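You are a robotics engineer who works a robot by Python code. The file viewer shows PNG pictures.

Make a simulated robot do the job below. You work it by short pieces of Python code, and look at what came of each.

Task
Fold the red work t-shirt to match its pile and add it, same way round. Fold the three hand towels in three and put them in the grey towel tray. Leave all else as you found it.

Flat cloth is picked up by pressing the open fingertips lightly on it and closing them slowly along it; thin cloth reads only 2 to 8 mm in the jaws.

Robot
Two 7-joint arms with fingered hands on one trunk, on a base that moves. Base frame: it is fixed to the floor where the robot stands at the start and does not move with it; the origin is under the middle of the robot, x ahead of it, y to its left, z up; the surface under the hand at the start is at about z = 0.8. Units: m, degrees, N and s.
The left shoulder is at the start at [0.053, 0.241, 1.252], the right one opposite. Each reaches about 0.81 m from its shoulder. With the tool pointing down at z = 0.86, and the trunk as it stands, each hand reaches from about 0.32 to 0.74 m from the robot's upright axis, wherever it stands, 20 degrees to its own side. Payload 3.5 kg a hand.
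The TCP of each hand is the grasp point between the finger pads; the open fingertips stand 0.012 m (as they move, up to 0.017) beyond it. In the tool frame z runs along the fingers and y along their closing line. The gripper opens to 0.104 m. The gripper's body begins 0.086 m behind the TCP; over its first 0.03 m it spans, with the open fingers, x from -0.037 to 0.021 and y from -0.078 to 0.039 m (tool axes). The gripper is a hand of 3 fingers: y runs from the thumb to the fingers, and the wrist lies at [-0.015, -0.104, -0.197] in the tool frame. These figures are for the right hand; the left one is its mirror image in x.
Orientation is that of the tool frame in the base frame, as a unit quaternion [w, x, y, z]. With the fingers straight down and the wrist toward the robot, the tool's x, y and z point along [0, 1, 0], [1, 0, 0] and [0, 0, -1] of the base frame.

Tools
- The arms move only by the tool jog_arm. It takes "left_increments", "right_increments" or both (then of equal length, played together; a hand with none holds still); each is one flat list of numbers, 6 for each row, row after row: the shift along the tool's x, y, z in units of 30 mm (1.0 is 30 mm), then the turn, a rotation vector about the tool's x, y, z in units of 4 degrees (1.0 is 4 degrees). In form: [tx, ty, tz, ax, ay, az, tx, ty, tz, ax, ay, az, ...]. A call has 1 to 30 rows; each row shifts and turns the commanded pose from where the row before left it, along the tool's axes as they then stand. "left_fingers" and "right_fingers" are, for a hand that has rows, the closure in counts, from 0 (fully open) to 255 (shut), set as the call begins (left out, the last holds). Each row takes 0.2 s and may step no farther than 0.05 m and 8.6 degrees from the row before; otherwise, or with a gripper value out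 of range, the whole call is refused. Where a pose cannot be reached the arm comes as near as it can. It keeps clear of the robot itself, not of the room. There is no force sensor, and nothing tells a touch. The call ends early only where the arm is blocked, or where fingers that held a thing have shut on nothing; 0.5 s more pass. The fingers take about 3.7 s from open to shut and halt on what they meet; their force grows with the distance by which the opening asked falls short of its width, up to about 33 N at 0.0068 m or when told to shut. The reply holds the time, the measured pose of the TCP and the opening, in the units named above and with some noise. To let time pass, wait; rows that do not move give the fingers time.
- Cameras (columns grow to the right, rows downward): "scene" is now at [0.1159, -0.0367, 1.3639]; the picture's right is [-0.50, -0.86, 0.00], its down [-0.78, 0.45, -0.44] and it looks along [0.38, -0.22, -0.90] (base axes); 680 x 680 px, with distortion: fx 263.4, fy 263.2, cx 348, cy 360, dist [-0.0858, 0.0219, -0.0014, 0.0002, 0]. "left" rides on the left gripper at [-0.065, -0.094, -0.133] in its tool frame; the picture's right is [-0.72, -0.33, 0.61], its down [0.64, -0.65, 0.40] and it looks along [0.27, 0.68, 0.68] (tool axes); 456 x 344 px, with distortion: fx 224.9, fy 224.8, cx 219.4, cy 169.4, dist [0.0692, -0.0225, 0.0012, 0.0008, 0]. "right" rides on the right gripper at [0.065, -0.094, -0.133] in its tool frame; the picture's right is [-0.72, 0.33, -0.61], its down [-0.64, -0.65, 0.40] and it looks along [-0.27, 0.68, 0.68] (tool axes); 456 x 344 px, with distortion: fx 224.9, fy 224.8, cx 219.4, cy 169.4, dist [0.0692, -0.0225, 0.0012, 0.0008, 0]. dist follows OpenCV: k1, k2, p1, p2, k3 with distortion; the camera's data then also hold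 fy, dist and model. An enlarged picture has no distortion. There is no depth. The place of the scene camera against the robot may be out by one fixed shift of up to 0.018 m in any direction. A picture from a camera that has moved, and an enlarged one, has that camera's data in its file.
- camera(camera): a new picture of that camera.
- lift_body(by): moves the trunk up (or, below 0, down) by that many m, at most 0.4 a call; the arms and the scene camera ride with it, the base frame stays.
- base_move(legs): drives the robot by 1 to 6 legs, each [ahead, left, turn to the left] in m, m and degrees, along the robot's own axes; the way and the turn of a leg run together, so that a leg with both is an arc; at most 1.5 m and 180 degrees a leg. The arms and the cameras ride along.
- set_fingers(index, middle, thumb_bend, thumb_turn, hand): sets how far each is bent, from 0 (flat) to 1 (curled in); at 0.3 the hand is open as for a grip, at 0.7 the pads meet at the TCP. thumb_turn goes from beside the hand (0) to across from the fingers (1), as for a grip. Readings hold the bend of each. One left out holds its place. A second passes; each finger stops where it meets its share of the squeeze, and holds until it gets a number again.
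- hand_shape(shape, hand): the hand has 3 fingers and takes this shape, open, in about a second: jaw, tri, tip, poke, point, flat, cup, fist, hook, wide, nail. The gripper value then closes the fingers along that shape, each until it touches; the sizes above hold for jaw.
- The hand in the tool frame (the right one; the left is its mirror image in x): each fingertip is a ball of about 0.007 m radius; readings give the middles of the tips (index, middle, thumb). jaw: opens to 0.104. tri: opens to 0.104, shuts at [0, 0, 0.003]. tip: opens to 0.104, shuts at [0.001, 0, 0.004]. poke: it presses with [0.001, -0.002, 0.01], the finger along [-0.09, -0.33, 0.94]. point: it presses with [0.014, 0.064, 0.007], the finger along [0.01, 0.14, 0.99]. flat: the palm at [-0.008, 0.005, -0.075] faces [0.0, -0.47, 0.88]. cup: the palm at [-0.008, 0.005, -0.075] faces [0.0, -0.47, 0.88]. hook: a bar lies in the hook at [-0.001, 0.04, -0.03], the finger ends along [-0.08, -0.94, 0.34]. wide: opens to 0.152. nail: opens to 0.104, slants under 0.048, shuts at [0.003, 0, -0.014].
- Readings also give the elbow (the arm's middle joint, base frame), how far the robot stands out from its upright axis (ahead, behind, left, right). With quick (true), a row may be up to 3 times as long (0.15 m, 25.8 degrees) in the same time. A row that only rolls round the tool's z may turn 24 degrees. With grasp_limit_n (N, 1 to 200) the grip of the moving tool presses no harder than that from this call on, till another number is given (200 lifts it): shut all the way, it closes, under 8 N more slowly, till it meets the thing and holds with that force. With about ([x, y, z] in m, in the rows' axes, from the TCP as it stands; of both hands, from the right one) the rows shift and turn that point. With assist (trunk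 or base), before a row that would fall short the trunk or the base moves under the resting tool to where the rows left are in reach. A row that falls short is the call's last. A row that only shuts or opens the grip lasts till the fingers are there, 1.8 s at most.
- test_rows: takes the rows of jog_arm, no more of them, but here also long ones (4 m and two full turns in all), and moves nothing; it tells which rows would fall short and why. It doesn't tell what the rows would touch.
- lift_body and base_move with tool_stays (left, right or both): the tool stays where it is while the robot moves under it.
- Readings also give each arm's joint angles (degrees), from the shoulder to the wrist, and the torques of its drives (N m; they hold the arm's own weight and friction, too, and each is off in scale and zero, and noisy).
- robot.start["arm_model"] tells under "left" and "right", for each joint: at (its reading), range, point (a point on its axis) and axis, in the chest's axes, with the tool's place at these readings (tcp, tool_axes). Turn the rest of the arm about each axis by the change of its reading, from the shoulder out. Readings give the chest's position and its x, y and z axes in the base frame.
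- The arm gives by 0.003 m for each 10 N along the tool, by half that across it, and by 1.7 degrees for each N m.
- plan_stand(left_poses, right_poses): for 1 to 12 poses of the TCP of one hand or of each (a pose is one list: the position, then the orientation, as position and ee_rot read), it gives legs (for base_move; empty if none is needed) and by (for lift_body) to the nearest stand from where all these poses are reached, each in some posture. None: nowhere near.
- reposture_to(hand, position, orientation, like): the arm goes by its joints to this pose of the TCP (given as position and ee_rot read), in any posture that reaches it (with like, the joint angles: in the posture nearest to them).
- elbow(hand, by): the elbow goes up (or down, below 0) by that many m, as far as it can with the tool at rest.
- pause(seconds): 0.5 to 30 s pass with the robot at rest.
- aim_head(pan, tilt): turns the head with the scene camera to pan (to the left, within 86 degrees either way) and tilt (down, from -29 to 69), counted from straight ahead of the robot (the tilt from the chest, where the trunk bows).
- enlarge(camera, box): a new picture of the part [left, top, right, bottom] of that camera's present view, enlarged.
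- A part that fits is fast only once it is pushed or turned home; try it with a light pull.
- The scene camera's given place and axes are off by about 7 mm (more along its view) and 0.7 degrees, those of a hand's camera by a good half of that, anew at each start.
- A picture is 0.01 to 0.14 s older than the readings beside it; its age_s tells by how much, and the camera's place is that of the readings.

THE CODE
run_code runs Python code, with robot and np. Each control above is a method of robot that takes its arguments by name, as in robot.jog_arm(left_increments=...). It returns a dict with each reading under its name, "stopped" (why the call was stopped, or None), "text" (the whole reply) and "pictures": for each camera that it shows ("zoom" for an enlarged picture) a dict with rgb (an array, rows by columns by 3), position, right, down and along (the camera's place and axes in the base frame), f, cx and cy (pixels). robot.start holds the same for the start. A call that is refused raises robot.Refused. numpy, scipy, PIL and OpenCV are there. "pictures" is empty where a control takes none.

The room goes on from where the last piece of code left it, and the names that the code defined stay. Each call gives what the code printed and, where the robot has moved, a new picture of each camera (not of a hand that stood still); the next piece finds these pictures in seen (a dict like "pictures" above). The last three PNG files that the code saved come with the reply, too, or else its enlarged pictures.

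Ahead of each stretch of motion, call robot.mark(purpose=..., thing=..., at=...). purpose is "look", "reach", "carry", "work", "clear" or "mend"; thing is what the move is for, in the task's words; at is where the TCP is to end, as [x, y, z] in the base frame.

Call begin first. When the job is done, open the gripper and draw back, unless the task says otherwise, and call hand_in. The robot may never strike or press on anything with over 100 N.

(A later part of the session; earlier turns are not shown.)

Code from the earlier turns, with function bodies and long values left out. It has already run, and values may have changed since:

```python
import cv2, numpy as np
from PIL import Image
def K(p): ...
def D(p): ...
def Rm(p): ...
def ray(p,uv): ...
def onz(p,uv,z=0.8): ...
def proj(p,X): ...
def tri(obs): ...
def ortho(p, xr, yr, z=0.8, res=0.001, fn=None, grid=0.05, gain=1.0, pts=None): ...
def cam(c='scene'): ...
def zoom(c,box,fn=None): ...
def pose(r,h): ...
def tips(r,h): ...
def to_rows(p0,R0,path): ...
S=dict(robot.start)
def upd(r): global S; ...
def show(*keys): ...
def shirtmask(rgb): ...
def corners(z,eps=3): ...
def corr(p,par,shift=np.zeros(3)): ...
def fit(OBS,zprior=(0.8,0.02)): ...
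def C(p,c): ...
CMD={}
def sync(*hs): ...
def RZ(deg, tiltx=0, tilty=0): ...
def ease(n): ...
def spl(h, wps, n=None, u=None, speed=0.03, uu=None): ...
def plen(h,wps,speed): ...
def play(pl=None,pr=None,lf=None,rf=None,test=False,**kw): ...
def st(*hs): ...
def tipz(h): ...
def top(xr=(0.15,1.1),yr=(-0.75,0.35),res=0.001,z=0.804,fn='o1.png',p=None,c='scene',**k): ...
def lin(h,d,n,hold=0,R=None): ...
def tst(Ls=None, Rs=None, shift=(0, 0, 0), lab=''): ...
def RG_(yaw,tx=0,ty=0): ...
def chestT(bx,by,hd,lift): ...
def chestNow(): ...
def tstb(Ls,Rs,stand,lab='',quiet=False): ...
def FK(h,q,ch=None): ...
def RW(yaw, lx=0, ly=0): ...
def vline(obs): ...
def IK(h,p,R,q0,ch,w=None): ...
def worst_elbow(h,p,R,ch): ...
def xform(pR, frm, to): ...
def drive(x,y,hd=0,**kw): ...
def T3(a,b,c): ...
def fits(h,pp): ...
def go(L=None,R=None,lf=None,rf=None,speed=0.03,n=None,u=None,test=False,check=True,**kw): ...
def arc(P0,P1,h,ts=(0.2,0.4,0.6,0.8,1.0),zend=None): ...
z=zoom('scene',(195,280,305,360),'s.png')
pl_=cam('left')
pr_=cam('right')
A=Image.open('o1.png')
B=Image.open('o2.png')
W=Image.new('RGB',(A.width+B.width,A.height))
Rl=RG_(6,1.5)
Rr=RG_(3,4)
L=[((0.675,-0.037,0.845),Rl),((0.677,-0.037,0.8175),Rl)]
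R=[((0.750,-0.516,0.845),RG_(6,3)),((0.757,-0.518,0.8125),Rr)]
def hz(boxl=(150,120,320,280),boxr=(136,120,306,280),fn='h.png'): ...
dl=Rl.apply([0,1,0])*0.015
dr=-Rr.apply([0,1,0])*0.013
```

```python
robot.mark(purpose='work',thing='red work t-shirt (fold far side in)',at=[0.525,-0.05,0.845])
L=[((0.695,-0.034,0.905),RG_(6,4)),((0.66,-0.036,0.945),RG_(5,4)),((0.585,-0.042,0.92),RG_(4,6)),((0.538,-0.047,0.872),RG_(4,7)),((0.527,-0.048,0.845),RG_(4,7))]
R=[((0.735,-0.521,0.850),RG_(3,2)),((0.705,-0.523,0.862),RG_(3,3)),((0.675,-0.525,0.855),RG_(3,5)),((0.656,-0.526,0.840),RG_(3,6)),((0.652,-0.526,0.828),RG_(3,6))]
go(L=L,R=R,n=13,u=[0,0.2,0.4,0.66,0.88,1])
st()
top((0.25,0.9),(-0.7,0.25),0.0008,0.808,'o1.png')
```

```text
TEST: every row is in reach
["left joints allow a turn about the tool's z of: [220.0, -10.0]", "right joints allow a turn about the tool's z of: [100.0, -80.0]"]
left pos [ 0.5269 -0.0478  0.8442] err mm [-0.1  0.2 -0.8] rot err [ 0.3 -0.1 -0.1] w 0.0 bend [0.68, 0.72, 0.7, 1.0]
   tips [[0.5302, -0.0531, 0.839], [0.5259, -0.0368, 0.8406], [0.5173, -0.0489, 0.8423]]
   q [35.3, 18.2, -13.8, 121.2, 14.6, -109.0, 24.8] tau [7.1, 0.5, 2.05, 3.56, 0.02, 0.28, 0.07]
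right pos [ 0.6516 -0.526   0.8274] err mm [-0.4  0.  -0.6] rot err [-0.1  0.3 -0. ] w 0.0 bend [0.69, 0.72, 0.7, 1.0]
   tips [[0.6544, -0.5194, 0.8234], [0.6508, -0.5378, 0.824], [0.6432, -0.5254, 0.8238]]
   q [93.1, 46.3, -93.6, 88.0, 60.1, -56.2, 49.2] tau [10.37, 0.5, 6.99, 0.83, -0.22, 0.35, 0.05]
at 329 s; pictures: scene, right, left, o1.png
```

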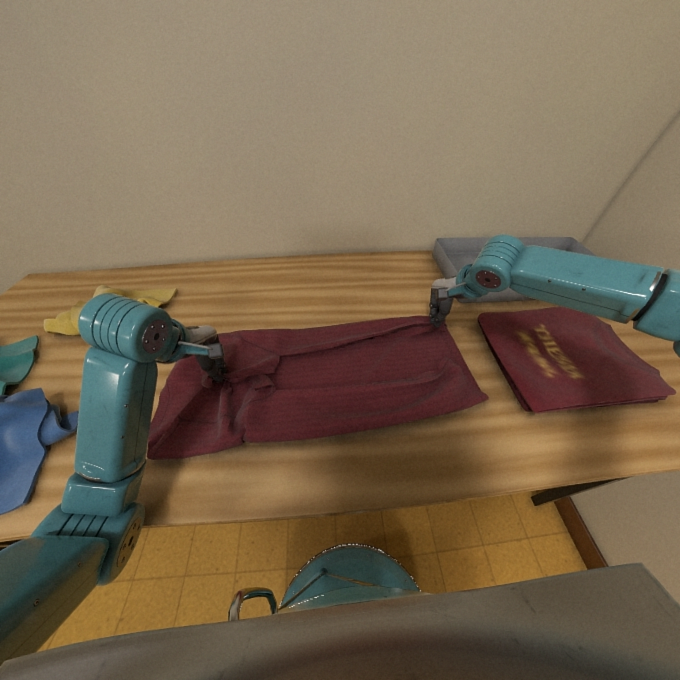

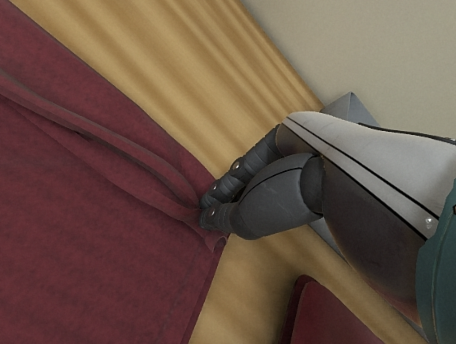

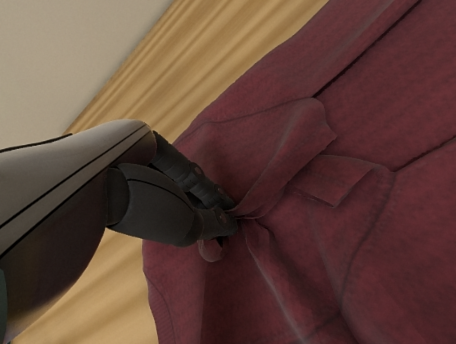

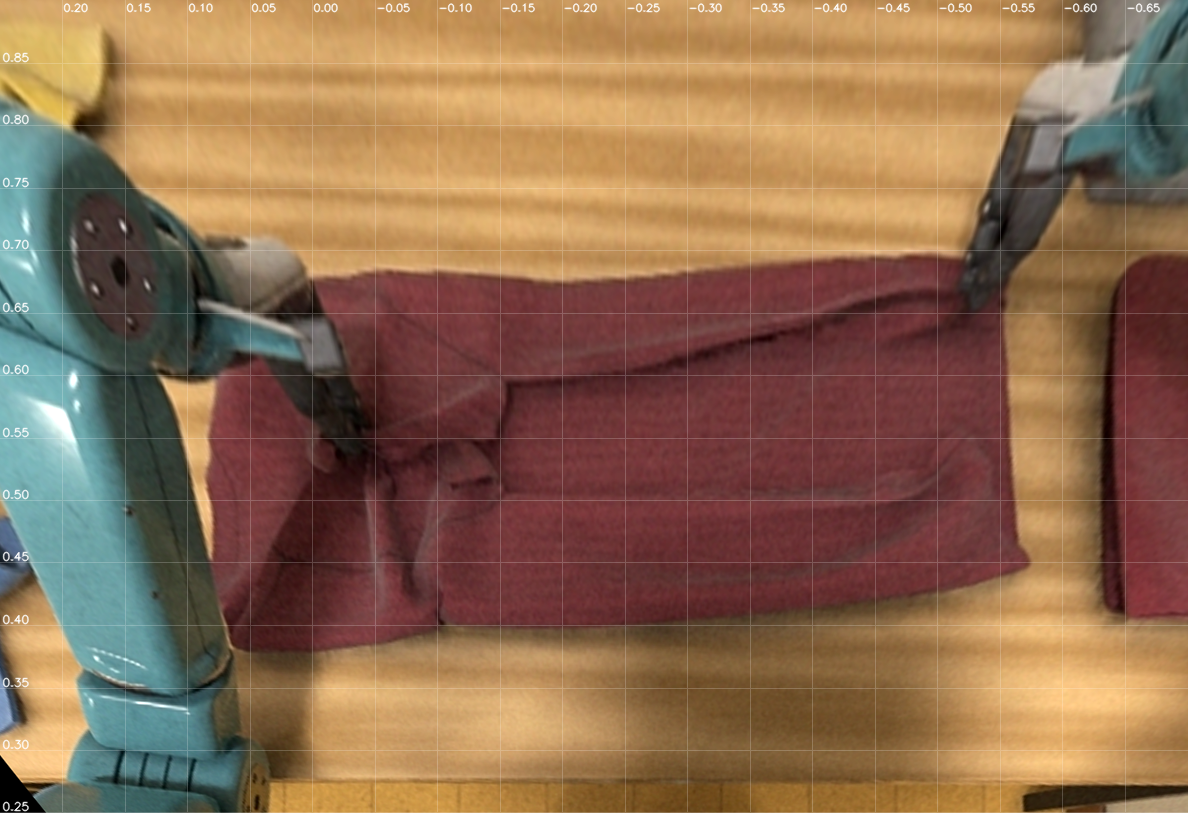

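```python
robot.mark(purpose='clear',thing='red work t-shirt (far flap)',at=[0.47,-0.05,0.87])
r=upd(robot.lift_body(by=0.13,tool_stays='both')); sync()
pl0,Rl0=CMD['left']; pr0,Rr0=CMD['right']; print(pl0,pr0)
L=[((0.522,-0.048,0.838),RG_(4,6)),((0.512,-0.047,0.834),RG_(4,5)),((0.47,-0.044,0.833),RG_(0,3)),((0.455,-0.04,0.85),RG_(-3,0)),((0.46,-0.02,0.90),RG_(-12))]
R=[((0.638,-0.526,0.825),RG_(3,5)),((0.622,-0.525,0.822),RG_(3,3)),((0.570,-0.522,0.8215),RG_(5,2)),((0.555,-0.515,0.84),RG_(8,0)),((0.53,-0.48,0.90),RG_(20))]
go(L=L,R=R,lf=165,rf=172,n=17,u=[0,0.2,0.38,0.68,0.8,1])
st()
top((0.25,0.9),(-0.7,0.25),0.0008,0.808,'o1.png')
```

```text
[ 0.527  -0.048   0.8435] [ 0.6519 -0.5259  0.8265]
TEST: every row is in reach
["left joints allow a turn about the tool's z of: [210.0, -90.0]", "right joints allow a turn about the tool's z of: [150.0, -20.0]"]
left pos [ 0.46   -0.0203  0.9005] err mm [ 0.  -0.3  0.5] rot err [-0.4  0.2  0. ] w 0.0391 bend [0.56, 0.56, 0.55, 1.0]
   tips [[0.4837, -0.0311, 0.8972], [0.4866, -0.015, 0.8977], [0.4352, -0.0153, 0.897]]
   q [8.7, 33.5, -11.5, 123.6, 26.4, -77.3, 15.8] tau [4.92, 3.28, 3.33, 4.07, -0.01, 0.48, 0.17]
right pos [ 0.5299 -0.4803  0.9014] err mm [-0.1 -0.3  1.4] rot err [ 0.2 -0.1  0. ] w 0.0353 bend [0.57, 0.57, 0.56, 1.0]
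   tips [[0.5504, -0.4666, 0.898], [0.5569, -0.4823, 0.898], [0.5057, -0.4884, 0.8976]]
   q [79.1, 53.6, -99.3, 107.8, 40.6, -45.0, 56.0] tau [9.17, 0.79, 6.87, 1.78, -0.14, 0.29, 0.05]
at 335 s; pictures: scene, right, left, o1.png
```

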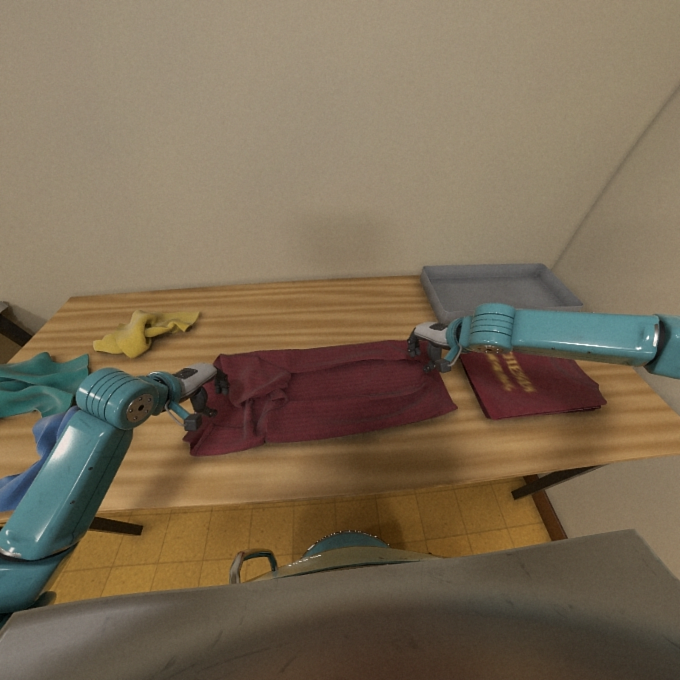

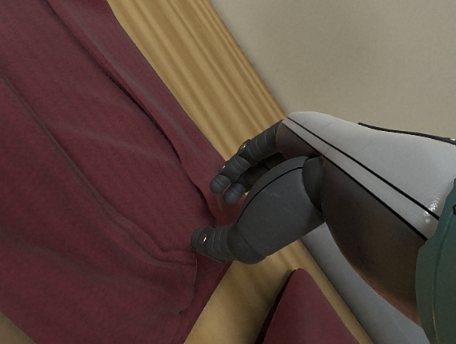

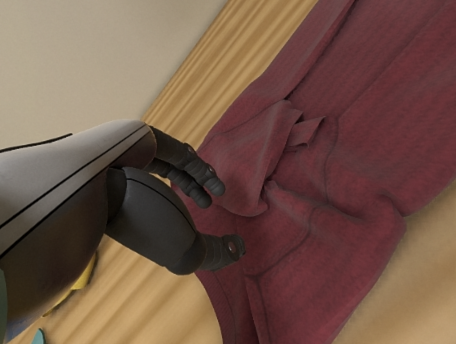

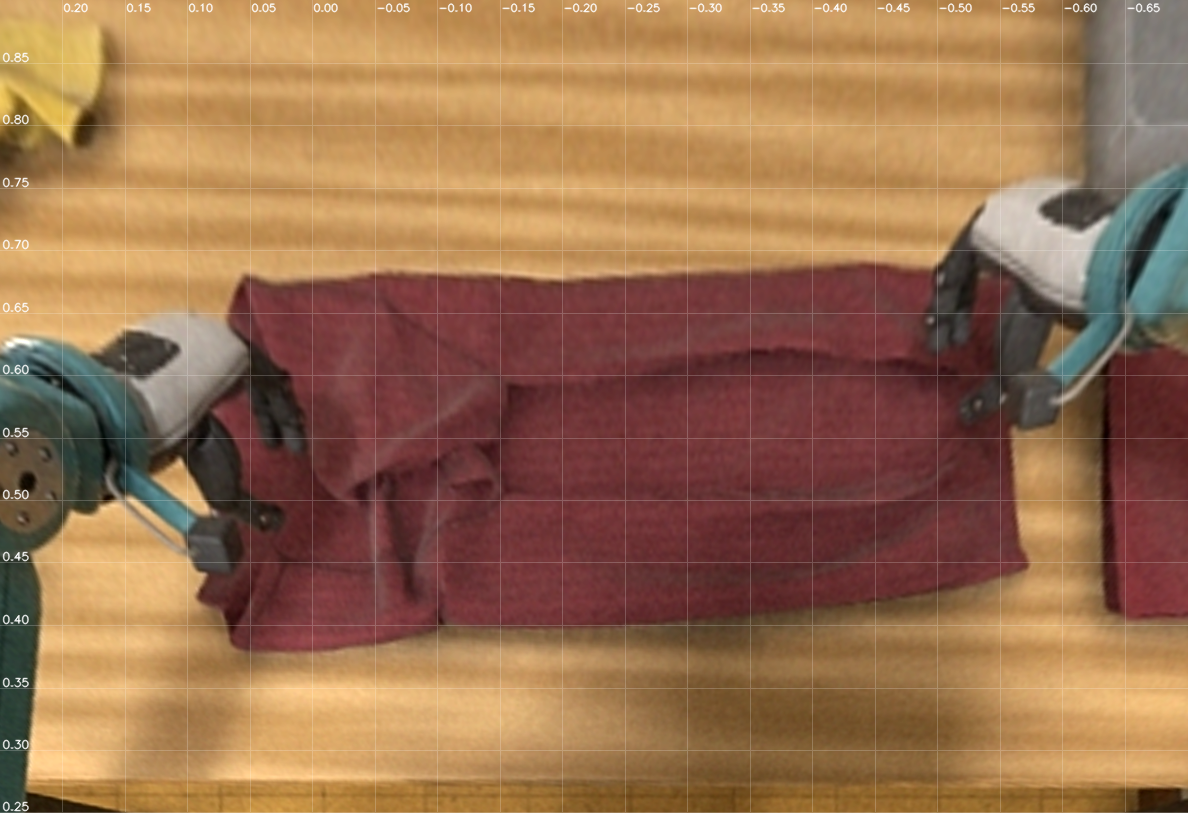

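```python
print(S['trunk travel left (down, up)'],S['chest position'])
z=zoom('left',(150,130,456,344),'l.png')
```

```text
[-0.347, 0.408] [0.0553, -0.2738, 1.2529]
at 335 s; pictures: l.png
```

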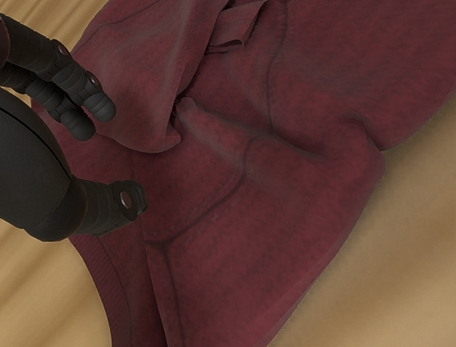

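```python
def T2(Lp,ly_,Rp,ry_,stand,lab=''):
    Ls=[(p,RG_(ly_)) for p in Lp] if Lp else None; Rs=[(p,RG_(ry_)) for p in Rp] if Rp else None
    ok=tstb(Ls,Rs,stand,lab=f'{lab} {stand} {ly_} {ry_}')
    if Rp: print('    elbow y',[round(worst_elbow('right',p,RG_(ry_),chestT(*stand))[0],2) for p in Rp])
for hd,ya,yb in [(0,-0.04,-0.40),(-15,-0.0,-0.36),(-33.5,0.05,-0.30)]:
    for ry in (75,60):
        T2([(0.645,0.035,0.88),(0.645,0.035,0.815),(0.645,-0.08,0.98)],-80,[(0.415,0.04,0.88),(0.415,0.04,0.815),(0.42,-0.08,0.98)],ry,(0.024,ya,hd,0),'A')
        T2([(0.65,-0.08+yb-ya,0.98),(0.665,-0.50,0.84),(0.665,-0.57,0.83),(0.645,-0.49,0.82)],-80,[(0.42,-0.08+yb-ya,0.98),(0.44,-0.51,0.84),(0.44,-0.58,0.83),(0.48,-0.5,0.82)],ry,(0.024,yb,hd,0),'B')
```

```text
A (0.024, -0.04, 0, 0) -80 75 left hand would fall short: row 1, 2, 3 (row 1: the arm is stretched; short by 0.007 m and 2.0 degrees; the last pose is in reach with the trunk moved by -0.05 m)
    elbow y [np.float64(-0.34), np.float64(-0.33), np.float64(-0.45)]
B (0.024, -0.4, 0, 0) -80 75 left hand would fall short: row 1, 2, 3, 4 (row 1: the arm is stretched; short by 0.012 m and 2.0 degrees; the last pose is in reach with the trunk moved by -0.2 m)
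    elbow y [np.float64(-0.81), np.float64(-0.84), np.float64(-0.87), np.float64(-0.81)]
A (0.024, -0.04, 0, 0) -80 60 left hand would fall short: row 1, 2, 3 (row 1: the arm is stretched; short by 0.007 m and 2.0 degrees; the last pose is in reach with the trunk moved by -0.05 m)
    elbow y [np.float64(-0.34), np.float64(-0.33), np.float64(-0.46)]
B (0.024, -0.4, 0, 0) -80 60 left hand would fall short: row 1, 2, 3, 4 (row 1: the arm is stretched; short by 0.012 m and 2.0 degrees; the last pose is in reach with the trunk moved by -0.2 m)
    elbow y [np.float64(-0.82), np.float64(-0.84), np.float64(-0.88), np.float64(-0.81)]
A (0.024, -0.0, -15, 0) -80 75 every row is in reach
    elbow y [np.float64(-0.32), np.float64(-0.3), np.float64(-0.42)]
B (0.024, -0.36, -15, 0) -80 75 left hand would fall short: row 2, 3, 4 (row 2: the arm is stretched; short by 0.061 m and 0.0 degrees; the last pose is in reach with the trunk moved by -0.15 m)
    elbow y [np.float64(-0.78), np.float64(-0.79), np.float64(-0.81), np.float64(-0.75)]
A (0.024, -0.0, -15, 0) -80 60 every row is in reach
    elbow y [np.float64(-0.32), np.float64(-0.31), np.float64(-0.43)]
B (0.024, -0.36, -15, 0) -80 60 left hand would fall short: row 2, 3, 4 (row 2: the arm is stretched; short by 0.061 m and 0.0 degrees; the last pose is in reach with the trunk moved by -0.15 m)
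    elbow y [np.float64(-0.79), np.float64(-0.8), np.float64(-0.83), np.float64(-0.77)]
A (0.024, 0.05, -33.5, 0) -80 75 every row is in reach
    elbow y [np.float64(-0.26), np.float64(-0.23), np.float64(-0.35)]
B (0.024, -0.3, -33.5, 0) -80 75 left hand would fall short: row 3 (row 3: the arm is stretched; short by 0.042 m and 0.0 degrees; another posture of the arm reaches the last pose)
    elbow y [np.float64(-0.7), np.float64(-0.68), np.float64(-0.69), np.float64(-0.57)]
A (0.024, 0.05, -33.5, 0) -80 60 every row is in reach
    elbow y [np.float64(-0.27), np.float64(-0.25), np.float64(-0.37)]
B (0.024, -0.3, -33.5, 0) -80 60 left hand would fall short: row 3 (row 3: the arm is stretched; short by 0.042 m and 0.0 degrees; another posture of the arm reaches the last pose)
    elbow y [np.float64(-0.72), np.float64(-0.71), np.float64(-0.72), np.float64(-0.65)]
at 335 s; pictures: scene
```

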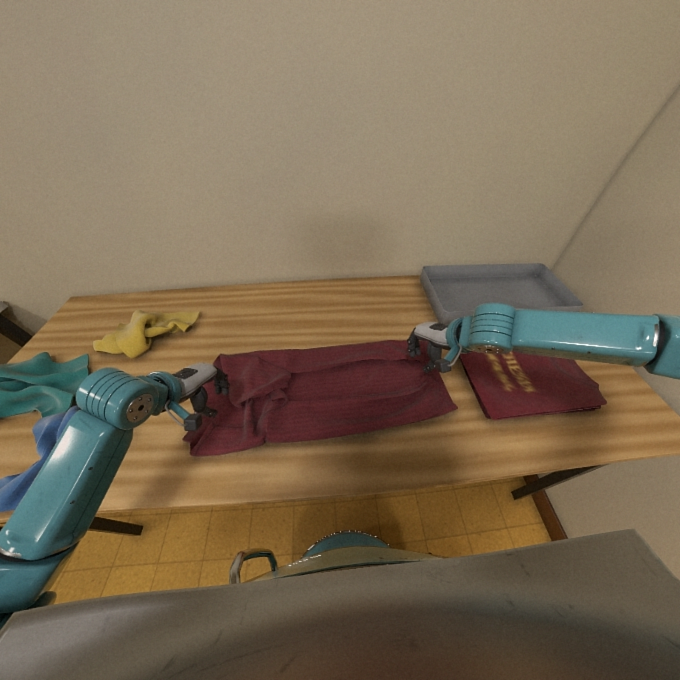

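```python
hd=-33.5
T2([(0.65,-0.42,0.98),(0.665,-0.50,0.84),(0.665,-0.58,0.83),(0.645,-0.49,0.82),(0.645,-0.56,0.88)],-80,[(0.43,-0.42,0.98),(0.44,-0.51,0.84),(0.44,-0.59,0.83),(0.48,-0.5,0.82),(0.48,-0.57,0.88)],72,(0.024,-0.38,hd,0),'B')
for yc in (-0.66,-0.70):
    T2([(0.63,-0.83,0.88),(0.625,-0.91,0.86),(0.625,-0.98,0.86)],-80,[(0.47,-0.84,0.88),(0.46,-0.915,0.86),(0.46,-0.985,0.86)],60,(0.024,yc,hd,0),'C')
    T2([(0.63,-0.83,0.88),(0.625,-0.91,0.86),(0.625,-0.98,0.86)],-80,[(0.47,-0.84,0.88),(0.46,-0.915,0.86),(0.46,-0.985,0.86)],72,(0.024,yc,hd,0),'C')
```

```text
B (0.024, -0.38, -33.5, 0) -80 72 every row is in reach
    elbow y [np.float64(-0.73), np.float64(-0.74), np.float64(-0.76), np.float64(-0.66), np.float64(-0.73)]
C (0.024, -0.66, -33.5, 0) -80 60 left hand would fall short: row 3 (row 3: the arm is stretched; short by 0.022 m and 0.0 degrees; the last pose is in reach with the trunk moved by -0.15 m)
    elbow y [np.float64(-1.04), np.float64(-1.07), np.float64(-1.07)]
C (0.024, -0.66, -33.5, 0) -80 72 left hand would fall short: row 3 (row 3: the arm is stretched; short by 0.022 m and 0.0 degrees; the last pose is in reach with the trunk moved by -0.15 m)
    elbow y [np.float64(-1.02), np.float64(-1.04), np.float64(-1.03)]
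C (0.024, -0.7, -33.5, 0) -80 60 every row is in reach
    elbow y [np.float64(-1.07), np.float64(-1.1), np.float64(-1.11)]
C (0.024, -0.7, -33.5, 0) -80 72 every row is in reach
    elbow y [np.float64(-1.05), np.float64(-1.08), np.float64(-1.08)]
at 335 s; pictures: scene
```

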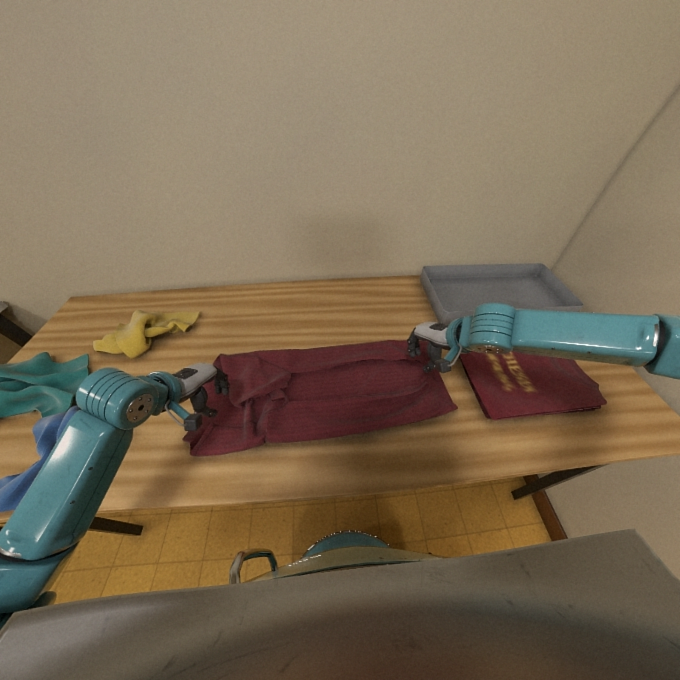

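```python
robot.mark(purpose='reach',thing='red work t-shirt (shoulder corners)',at=[0.645,0.04,0.875])
drive(0.022,0.045,-33.5)
st()
L=[((0.60,0.045,0.895),RG_(-66)),((0.642,0.05,0.875),RG_(-80))]
R=[((0.39,-0.15,0.91),RG_(35)),((0.415,0.03,0.875),RG_(72))]
go(L=L,R=R,lf=150,rf=150)
st()
top((0.25,0.8),(-0.3,0.25),0.0006,0.808,'o1.png')
```

```text
stand [0.0187, 0.0512, -32.8]
left pos [0.527  0.0273 0.9003] err mm [0. 0. 0.] rot err [0. 0. 0.] w 0.0391 bend [0.56, 0.56, 0.55, 1.0]
   tips [[0.5411, 0.0054, 0.897], [0.5522, 0.0173, 0.8975], [0.5089, 0.0449, 0.8968]]
   q [8.7, 33.5, -11.6, 123.6, 26.3, -77.3, 15.8] tau [4.65, 3.47, 3.22, 4.25, 0.09, 0.48, 0.11]
right pos [ 0.3358 -0.3969  0.9014] err mm [0. 0. 0.] rot err [0. 0. 0.] w 0.0353 bend [0.57, 0.57, 0.56, 1.0]
   tips [[0.3605, -0.3966, 0.898], [0.3573, -0.4133, 0.898], [0.3111, -0.3905, 0.8976]]
   q [79.1, 53.6, -99.3, 107.7, 40.6, -45.0, 56.0] tau [8.74, 1.04, 6.73, 1.72, -0.17, 0.3, -0.01]
TEST: every row is in reach
["left joints allow a turn about the tool's z of: [60.0, -200.0]", "right joints allow a turn about the tool's z of: [100.0, -30.0]"]
left pos [0.6418 0.0504 0.8754] err mm [-0.2  0.4  0.4] rot err [ 0.1 -0.1  0.2] w 0.0432 bend [0.54, 0.54, 0.53, 1.0]
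   tips [[0.6406, 0.022, 0.8722], [0.6575, 0.0248, 0.872], [0.6371, 0.0789, 0.8719]]
   q [31.5, 40.1, -15.7, 79.5, 69.6, -69.9, -45.4] tau [7.62, 5.89, 4.04, 3.99, 0.56, 0.29, 0.16]
right pos [0.414  0.0307 0.875 ] err mm [-1.   0.7  0. ] rot err [-0.1  0.1  0.2] w 0.0419 bend [0.54, 0.54, 0.55, 1.0]
   tips [[0.4172, 0.0589, 0.8718], [0.4332, 0.0539, 0.8723], [0.4057, 0.0037, 0.8716]]
   q [72.6, -7.1, -98.1, 72.0, 89.5, -43.8, -31.6] tau [9.79, -2.22, 5.98, 2.39, 0.2, 0.49, 0.08]
at 341 s; pictures: scene, right, left, o1.png
```

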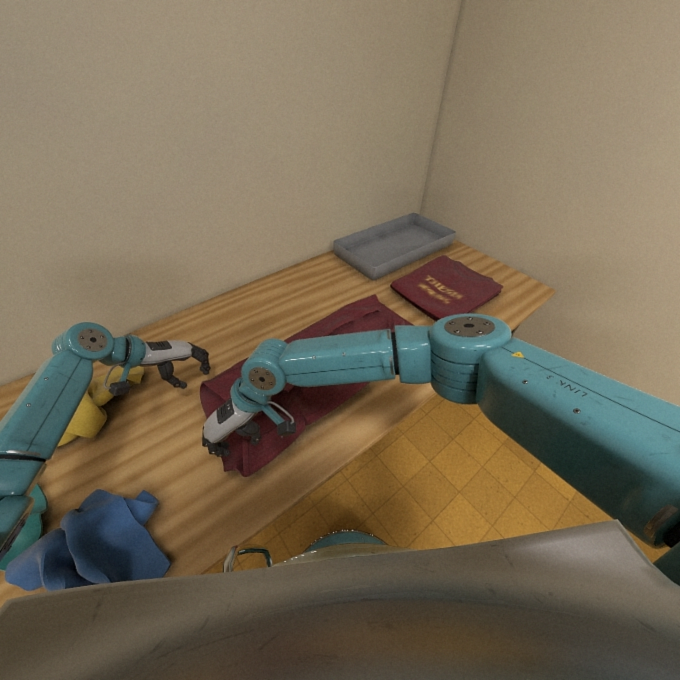

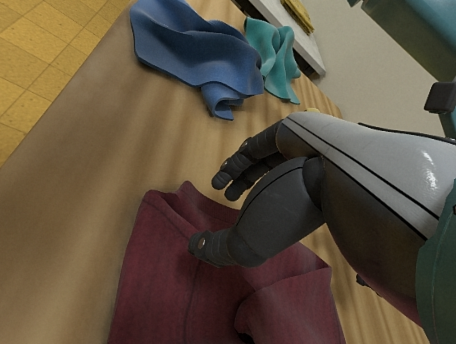

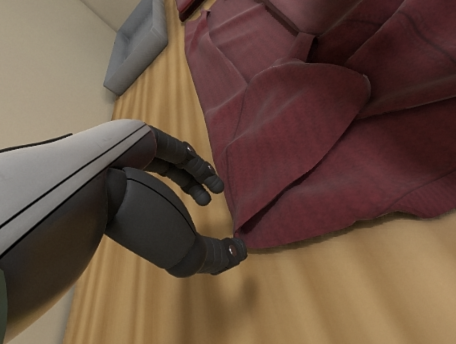

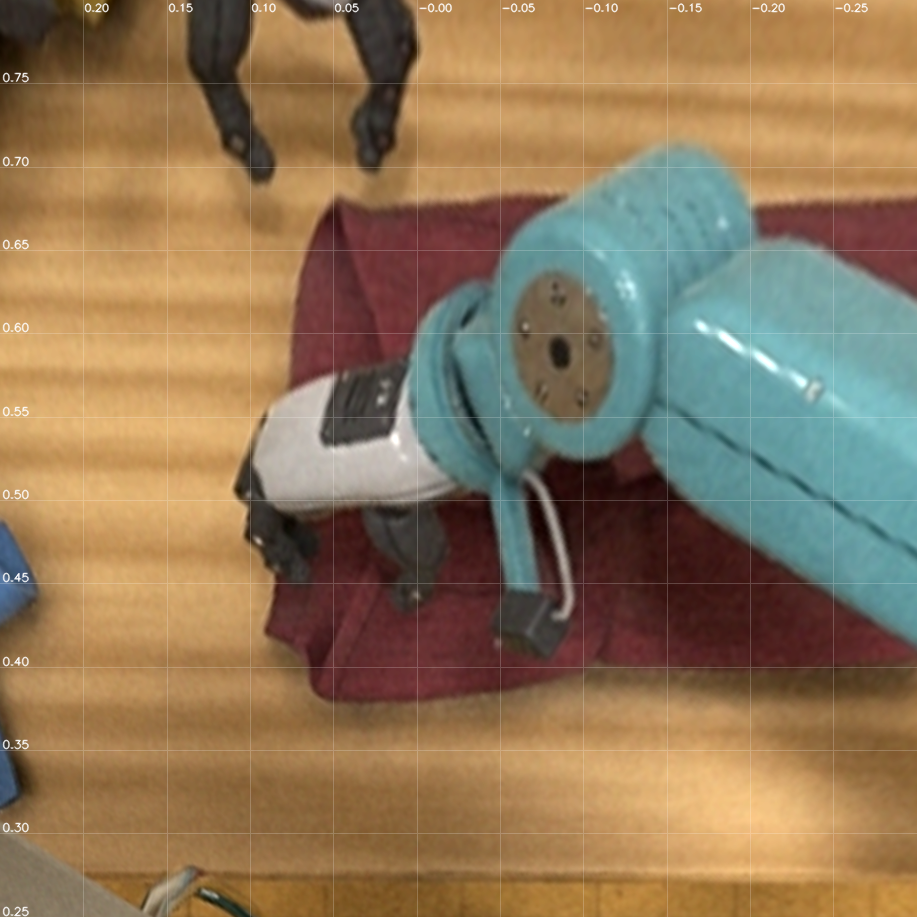

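```python
pl_=cam('left'); pr_=cam('right')
def two(xr,yr,z,res=0.0005,fn='o1.png',ptsl=None,ptsr=None):
    pl_=cam('left'); pr_=cam('right')
    top(xr,yr,res,z,'/tmp/a.png',pl_,'left'); top(xr,yr,res,z,'/tmp/b.png',pr_,'right')
    A=Image.open('/tmp/a.png');B=Image.open('/tmp/b.png'); W=Image.new('RGB',(A.width+B.width,A.height)); W.paste(A,(0,0)); W.paste(B,(A.width,0)); W.save(fn)
z=zoom('left',(180,90,456,300),'l.png'); Image.fromarray(np.clip((z['rgb']/255.)**0.7*255,0,255).astype(np.uint8)).resize((1140,860),Image.LANCZOS).save('l.png')
z=zoom('right',(100,160,340,344),'r.png'); Image.fromarray(np.clip((z['rgb']/255.)**0.7*255,0,255).astype(np.uint8)).resize((1140,860),Image.LANCZOS).save('r.png')
two((0.35,0.72),(-0.1,0.15),0.808,0.0004)
Image.open('l.png').save('l.png');Image.open('r.png').save('r.png');Image.open('o1.png').save('o1.png')
```

```text
at 341 s; pictures: l.png, r.png, o1.png
```

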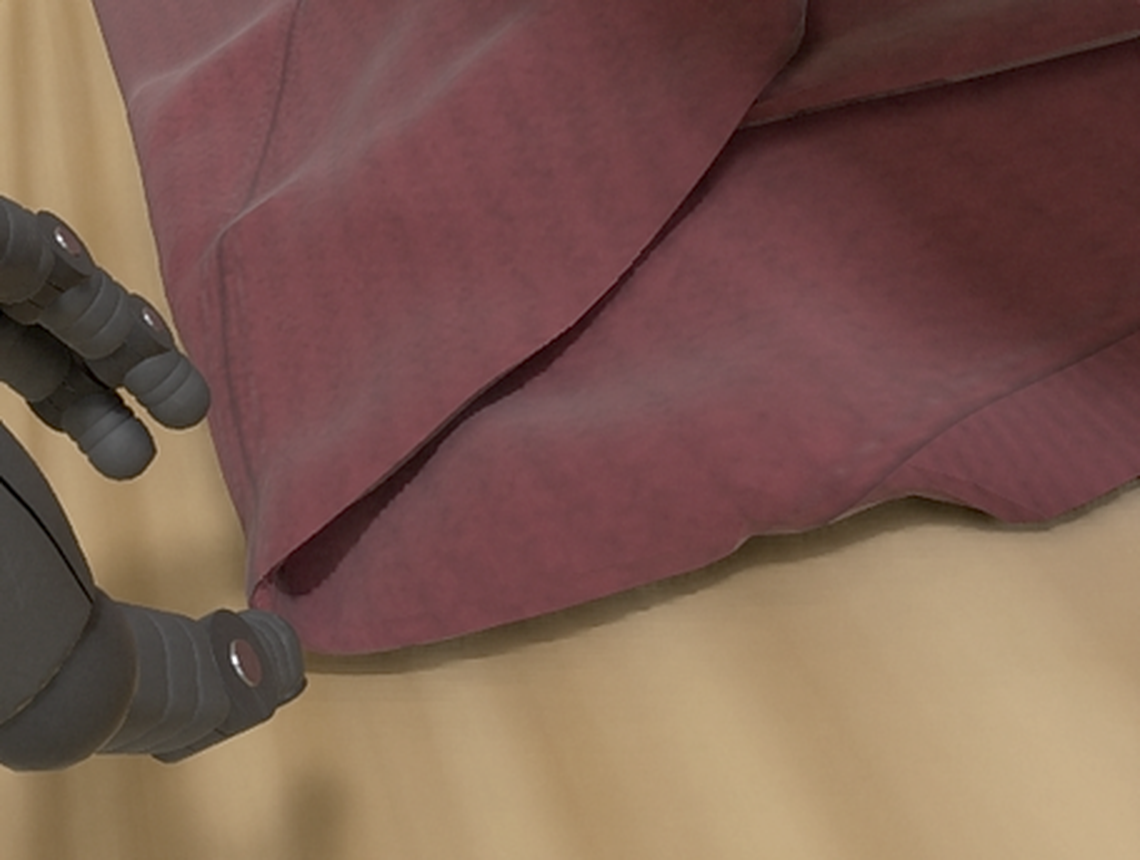

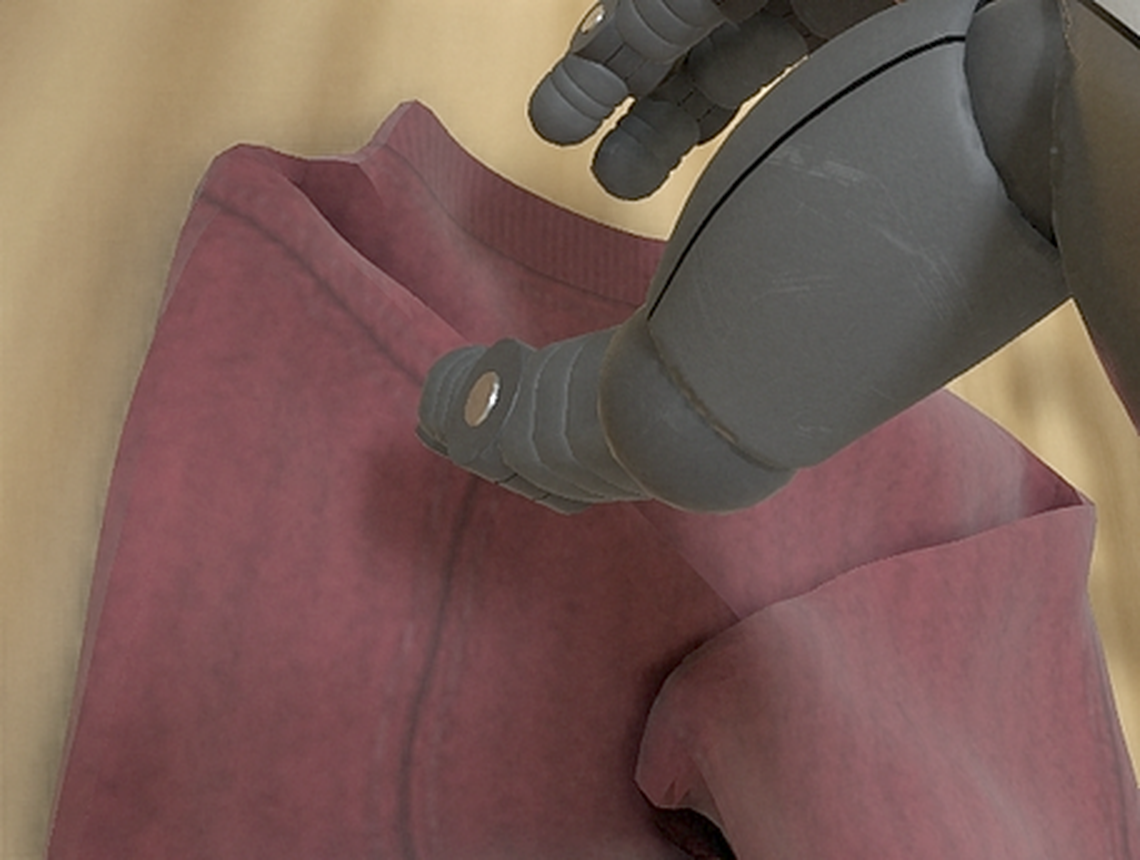

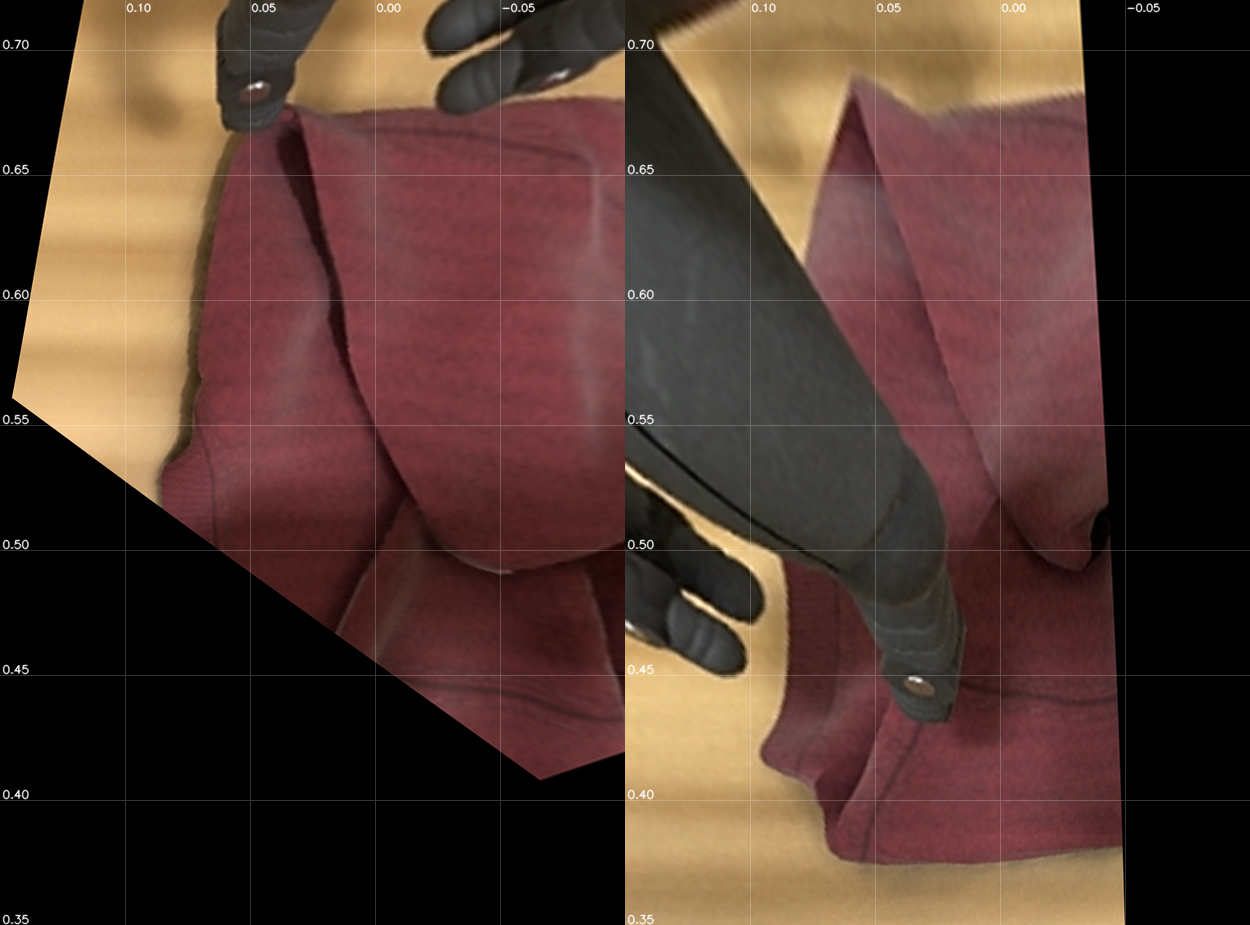

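```python
Rl=RG_(-86,-4); Rr=RG_(79,4)
robot.mark(purpose='reach',thing='red work t-shirt (shoulder corners)',at=[0.646,0.04,0.812])
go(L=[((0.646,0.041,0.84),Rl),((0.646,0.041,0.8122),Rl)],R=[((0.398,0.052,0.84),Rr),((0.397,0.053,0.8122),Rr)],lf=125,rf=125,n=6,u=[0,0.6,1])
st(); hz((130,100,330,300),(126,100,326,300))
```

```text
TEST: every row is in reach
["left joints allow a turn about the tool's z of: [30.0, -190.0]", "right joints allow a turn about the tool's z of: [80.0, -20.0]"]
left pos [0.6459 0.0415 0.8147] err mm [-0.1  0.5  2.5] rot err [ 0.3  0.2 -0.2] w 0.0518 bend [0.5, 0.5, 0.5, 1.0]
   tips [[0.6408, 0.0077, 0.8132], [0.6595, 0.0092, 0.8142], [0.6434, 0.0756, 0.8097]]
   q [33.0, 34.2, -16.1, 63.2, 75.2, -65.3, -65.5] tau [6.89, 4.02, 2.45, 3.22, 0.35, 0.12, 0.07]
right pos [0.3965 0.0541 0.8141] err mm [-0.5  1.1  1.9] rot err [-0.2  0.   0.2] w 0.0511 bend [0.5, 0.5, 0.53, 1.0]
   tips [[0.3975, 0.0879, 0.8091], [0.413, 0.084, 0.8096], [0.3896, 0.0206, 0.8117]]
   q [59.7, -14.0, -92.4, 59.8, 80.2, -51.5, -44.0] tau [6.74, -3.82, 3.35, 2.18, 0.01, 0.07, -0.05]
at 343 s; pictures: scene, right, left, h.png
```

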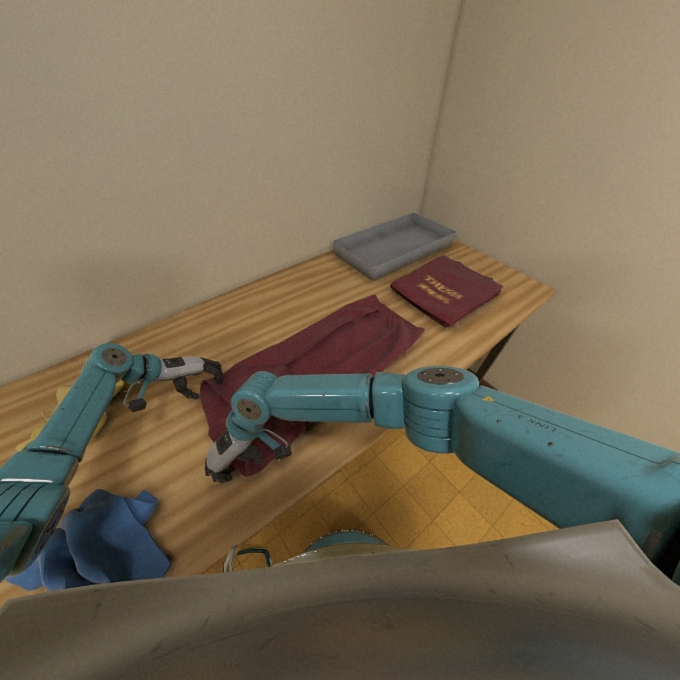

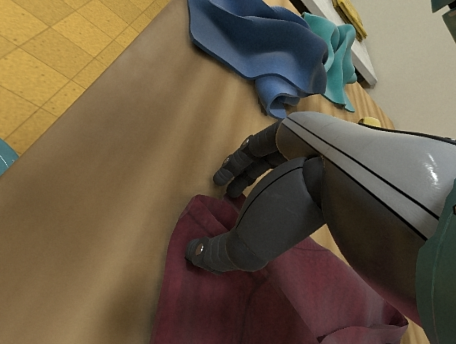

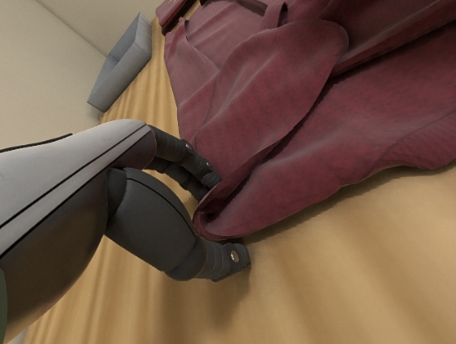

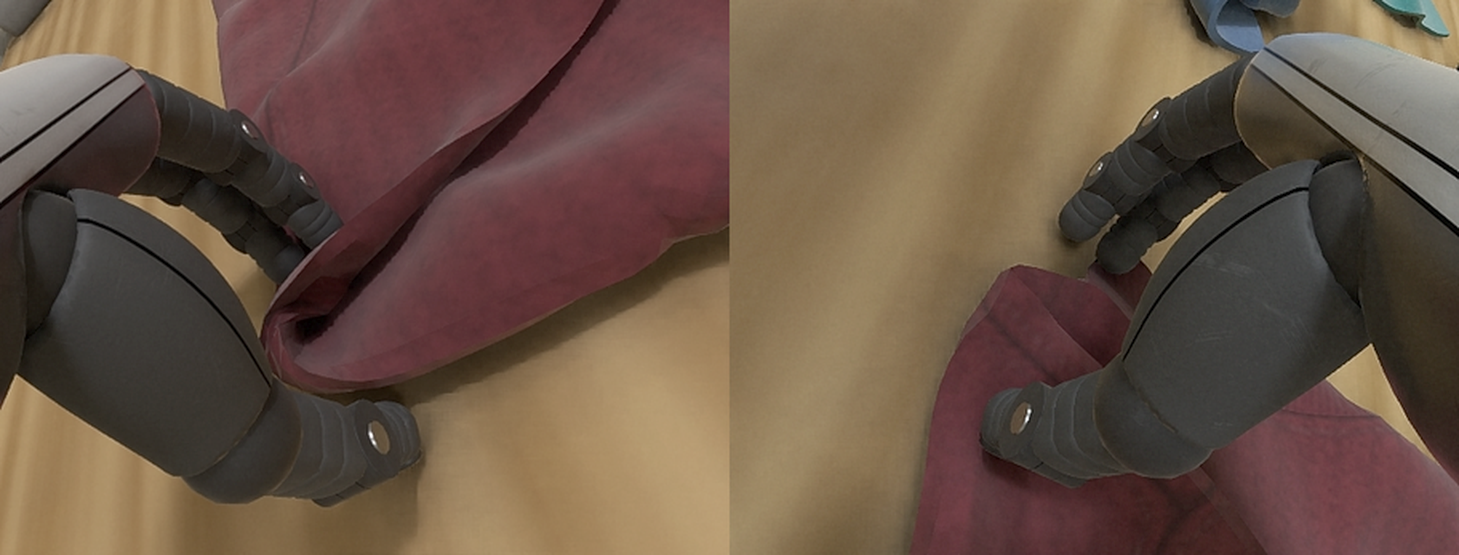

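```python
robot.mark(purpose='work',thing='red work t-shirt (pinch shoulder corners)',at=[0.647,0.02,0.814])
dl=Rl.apply([0,1,0])*0.021; dl[2]=0.0012
dr=-Rr.apply([0,1,0])*0.018; dr[2]=0.0005
play(pl=lin('left',dl,9,2),pr=lin('right',dr,9,2),lf=255,rf=255)
st()
pl0=np.array(CMD['left'][0]); pr0=np.array(CMD['right'][0])
go(L=[(pl0+[0.002,-0.008,0.05],RG_(-84,-2))],R=[(pr0+[-0.002,-0.008,0.05],RG_(77,2))],n=4)
st(); hz((130,100,380,340),(76,100,326,340))
```

```text
["left joints allow a turn about the tool's z of: [30.0, -180.0]", "right joints allow a turn about the tool's z of: [90.0, -20.0]"]
left pos [0.6474 0.0196 0.816 ] err mm [-0.1 -0.5  2.6] rot err [-0.   0.2 -0.1] w 0.0 bend [0.68, 0.7, 0.69, 1.0]
   tips [[0.6418, 0.0145, 0.8115], [0.6587, 0.0154, 0.8119], [0.6457, 0.0341, 0.8093]]
   q [35.5, 31.9, -17.5, 61.4, 73.5, -64.7, -64.5] tau [6.18, 4.69, 2.85, 2.63, 0.12, 0.21, 0.0]
right pos [0.3931 0.0363 0.8152] err mm [-0.5  1.   2.5] rot err [ 0.  -0.   0.1] w 0.0014 bend [0.71, 0.7, 0.66, 1.0]
   tips [[0.3873, 0.0389, 0.8111], [0.4056, 0.0397, 0.811], [0.3903, 0.0204, 0.812]]
   q [60.2, -10.7, -91.9, 63.3, 80.2, -52.1, -43.8] tau [6.85, -2.88, 3.37, 2.1, 0.03, -0.03, -0.06]
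TEST: every row is in reach
["left joints allow a turn about the tool's z of: [40.0, -180.0]", "right joints allow a turn about the tool's z of: [100.0, -40.0]"]
left pos [0.6494 0.0127 0.8628] err mm [-0.1  0.6 -0.6] rot err [-0.2  0.   0.2] w 0.0 bend [0.7, 0.71, 0.69, 1.0]
   tips [[0.6437, 0.0098, 0.8588], [0.6607, 0.0107, 0.8588], [0.6481, 0.024, 0.8578]]
   q [37.0, 34.4, -18.3, 70.5, 70.2, -68.8, -52.9] tau [8.42, 3.96, 3.82, 3.86, 0.65, 0.35, 0.03]
right pos [0.3909 0.0277 0.8639] err mm [-0.7  0.4  1.2] rot err [-0.   0.2 -0.1] w 0.0 bend [0.7, 0.71, 0.67, 1.0]
   tips [[0.384, 0.031, 0.8598], [0.4017, 0.0263, 0.8605], [0.3879, 0.0159, 0.8612]]
   q [64.0, -5.6, -89.0, 74.7, 79.4, -54.7, -35.9] tau [8.71, -3.58, 5.93, 2.84, 0.39, 0.31, 0.0]
at 347 s; pictures: scene, right, left, h.png
```

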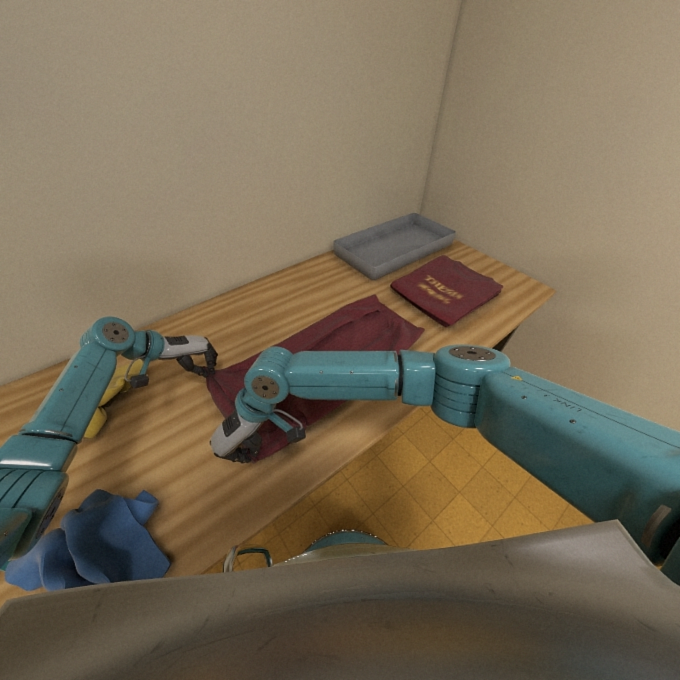

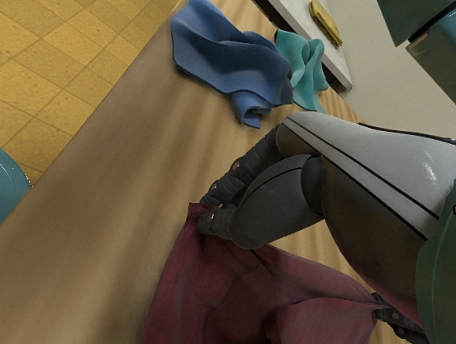

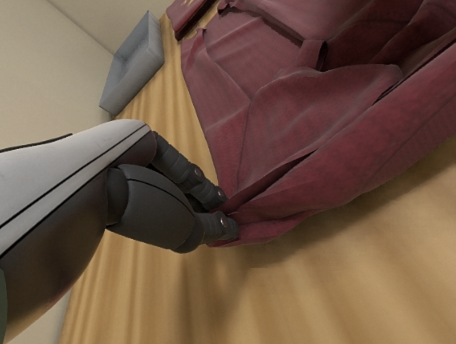

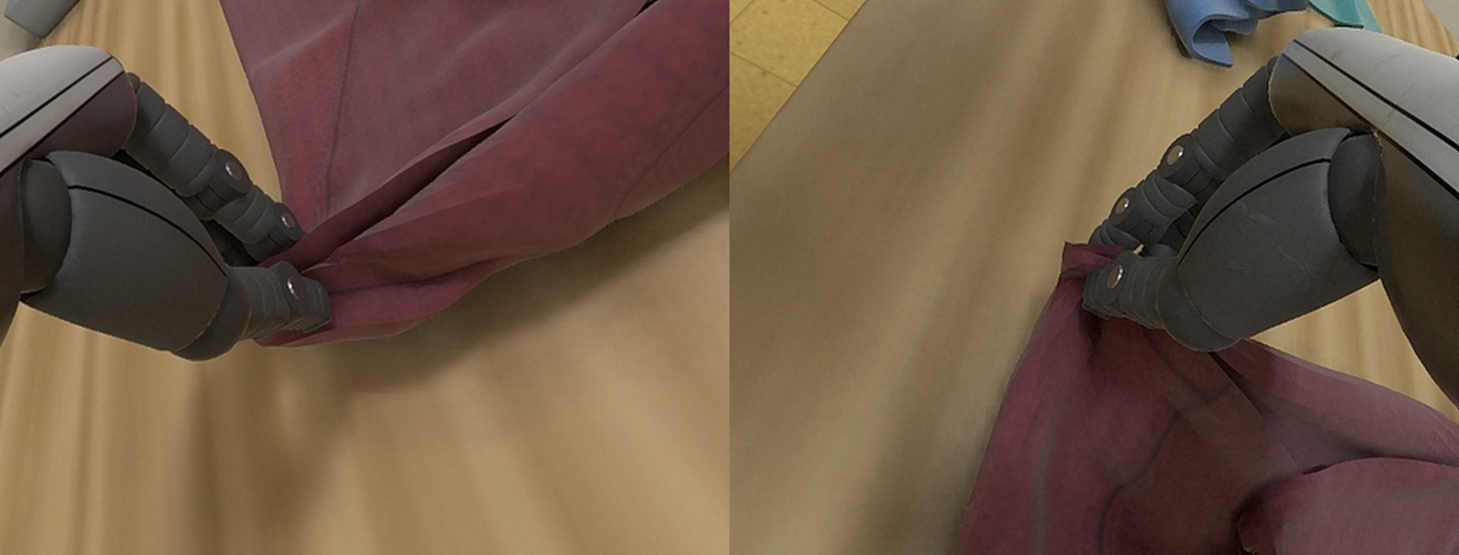

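```python
robot.mark(purpose='work',thing='red work t-shirt (fold in half)',at=[0.675,-0.48,0.845])
Rl=RG_(-82); Rr=RG_(76)
go(L=[((0.652,-0.012,0.915),Rl),((0.655,-0.05,0.96),Rl)],R=[((0.394,-0.005,0.915),Rr),((0.398,-0.048,0.96),Rr)],n=6)
drive(0.026,-0.315,-32.8)
st()
top((0.25,0.8),(-0.7,0.1),0.0008,0.808,'o1.png')
```

```text
TEST: every row is in reach
["left joints allow a turn about the tool's z of: [40.0, -160.0]", "right joints allow a turn about the tool's z of: [150.0, -70.0]"]
stand [0.0299, -0.3209, -33.2]
left pos [ 0.6591 -0.4295  0.9599] err mm [0. 0. 0.] rot err [0. 0. 0.] w 0.0 bend [0.7, 0.71, 0.69, 1.0]
   tips [[0.6534, -0.4324, 0.9559], [0.6704, -0.4311, 0.9558], [0.6575, -0.418, 0.9553]]
   q [50.7, 30.6, -23.3, 74.2, 63.2, -78.1, -36.4] tau [9.65, 2.51, 3.78, 3.89, 0.48, 0.42, 0.11]
right pos [ 0.4021 -0.4248  0.9605] err mm [0. 0. 0.] rot err [0. 0. 0.] w 0.0 bend [0.7, 0.72, 0.67, 1.0]
   tips [[0.3954, -0.4212, 0.9565], [0.4122, -0.4279, 0.9568], [0.3988, -0.4364, 0.9574]]
   q [73.0, 6.5, -80.5, 87.0, 88.6, -62.7, -35.3] tau [10.21, -1.79, 6.73, 2.72, 0.36, 0.37, 0.04]
at 352 s; pictures: scene, right, left, o1.png
```

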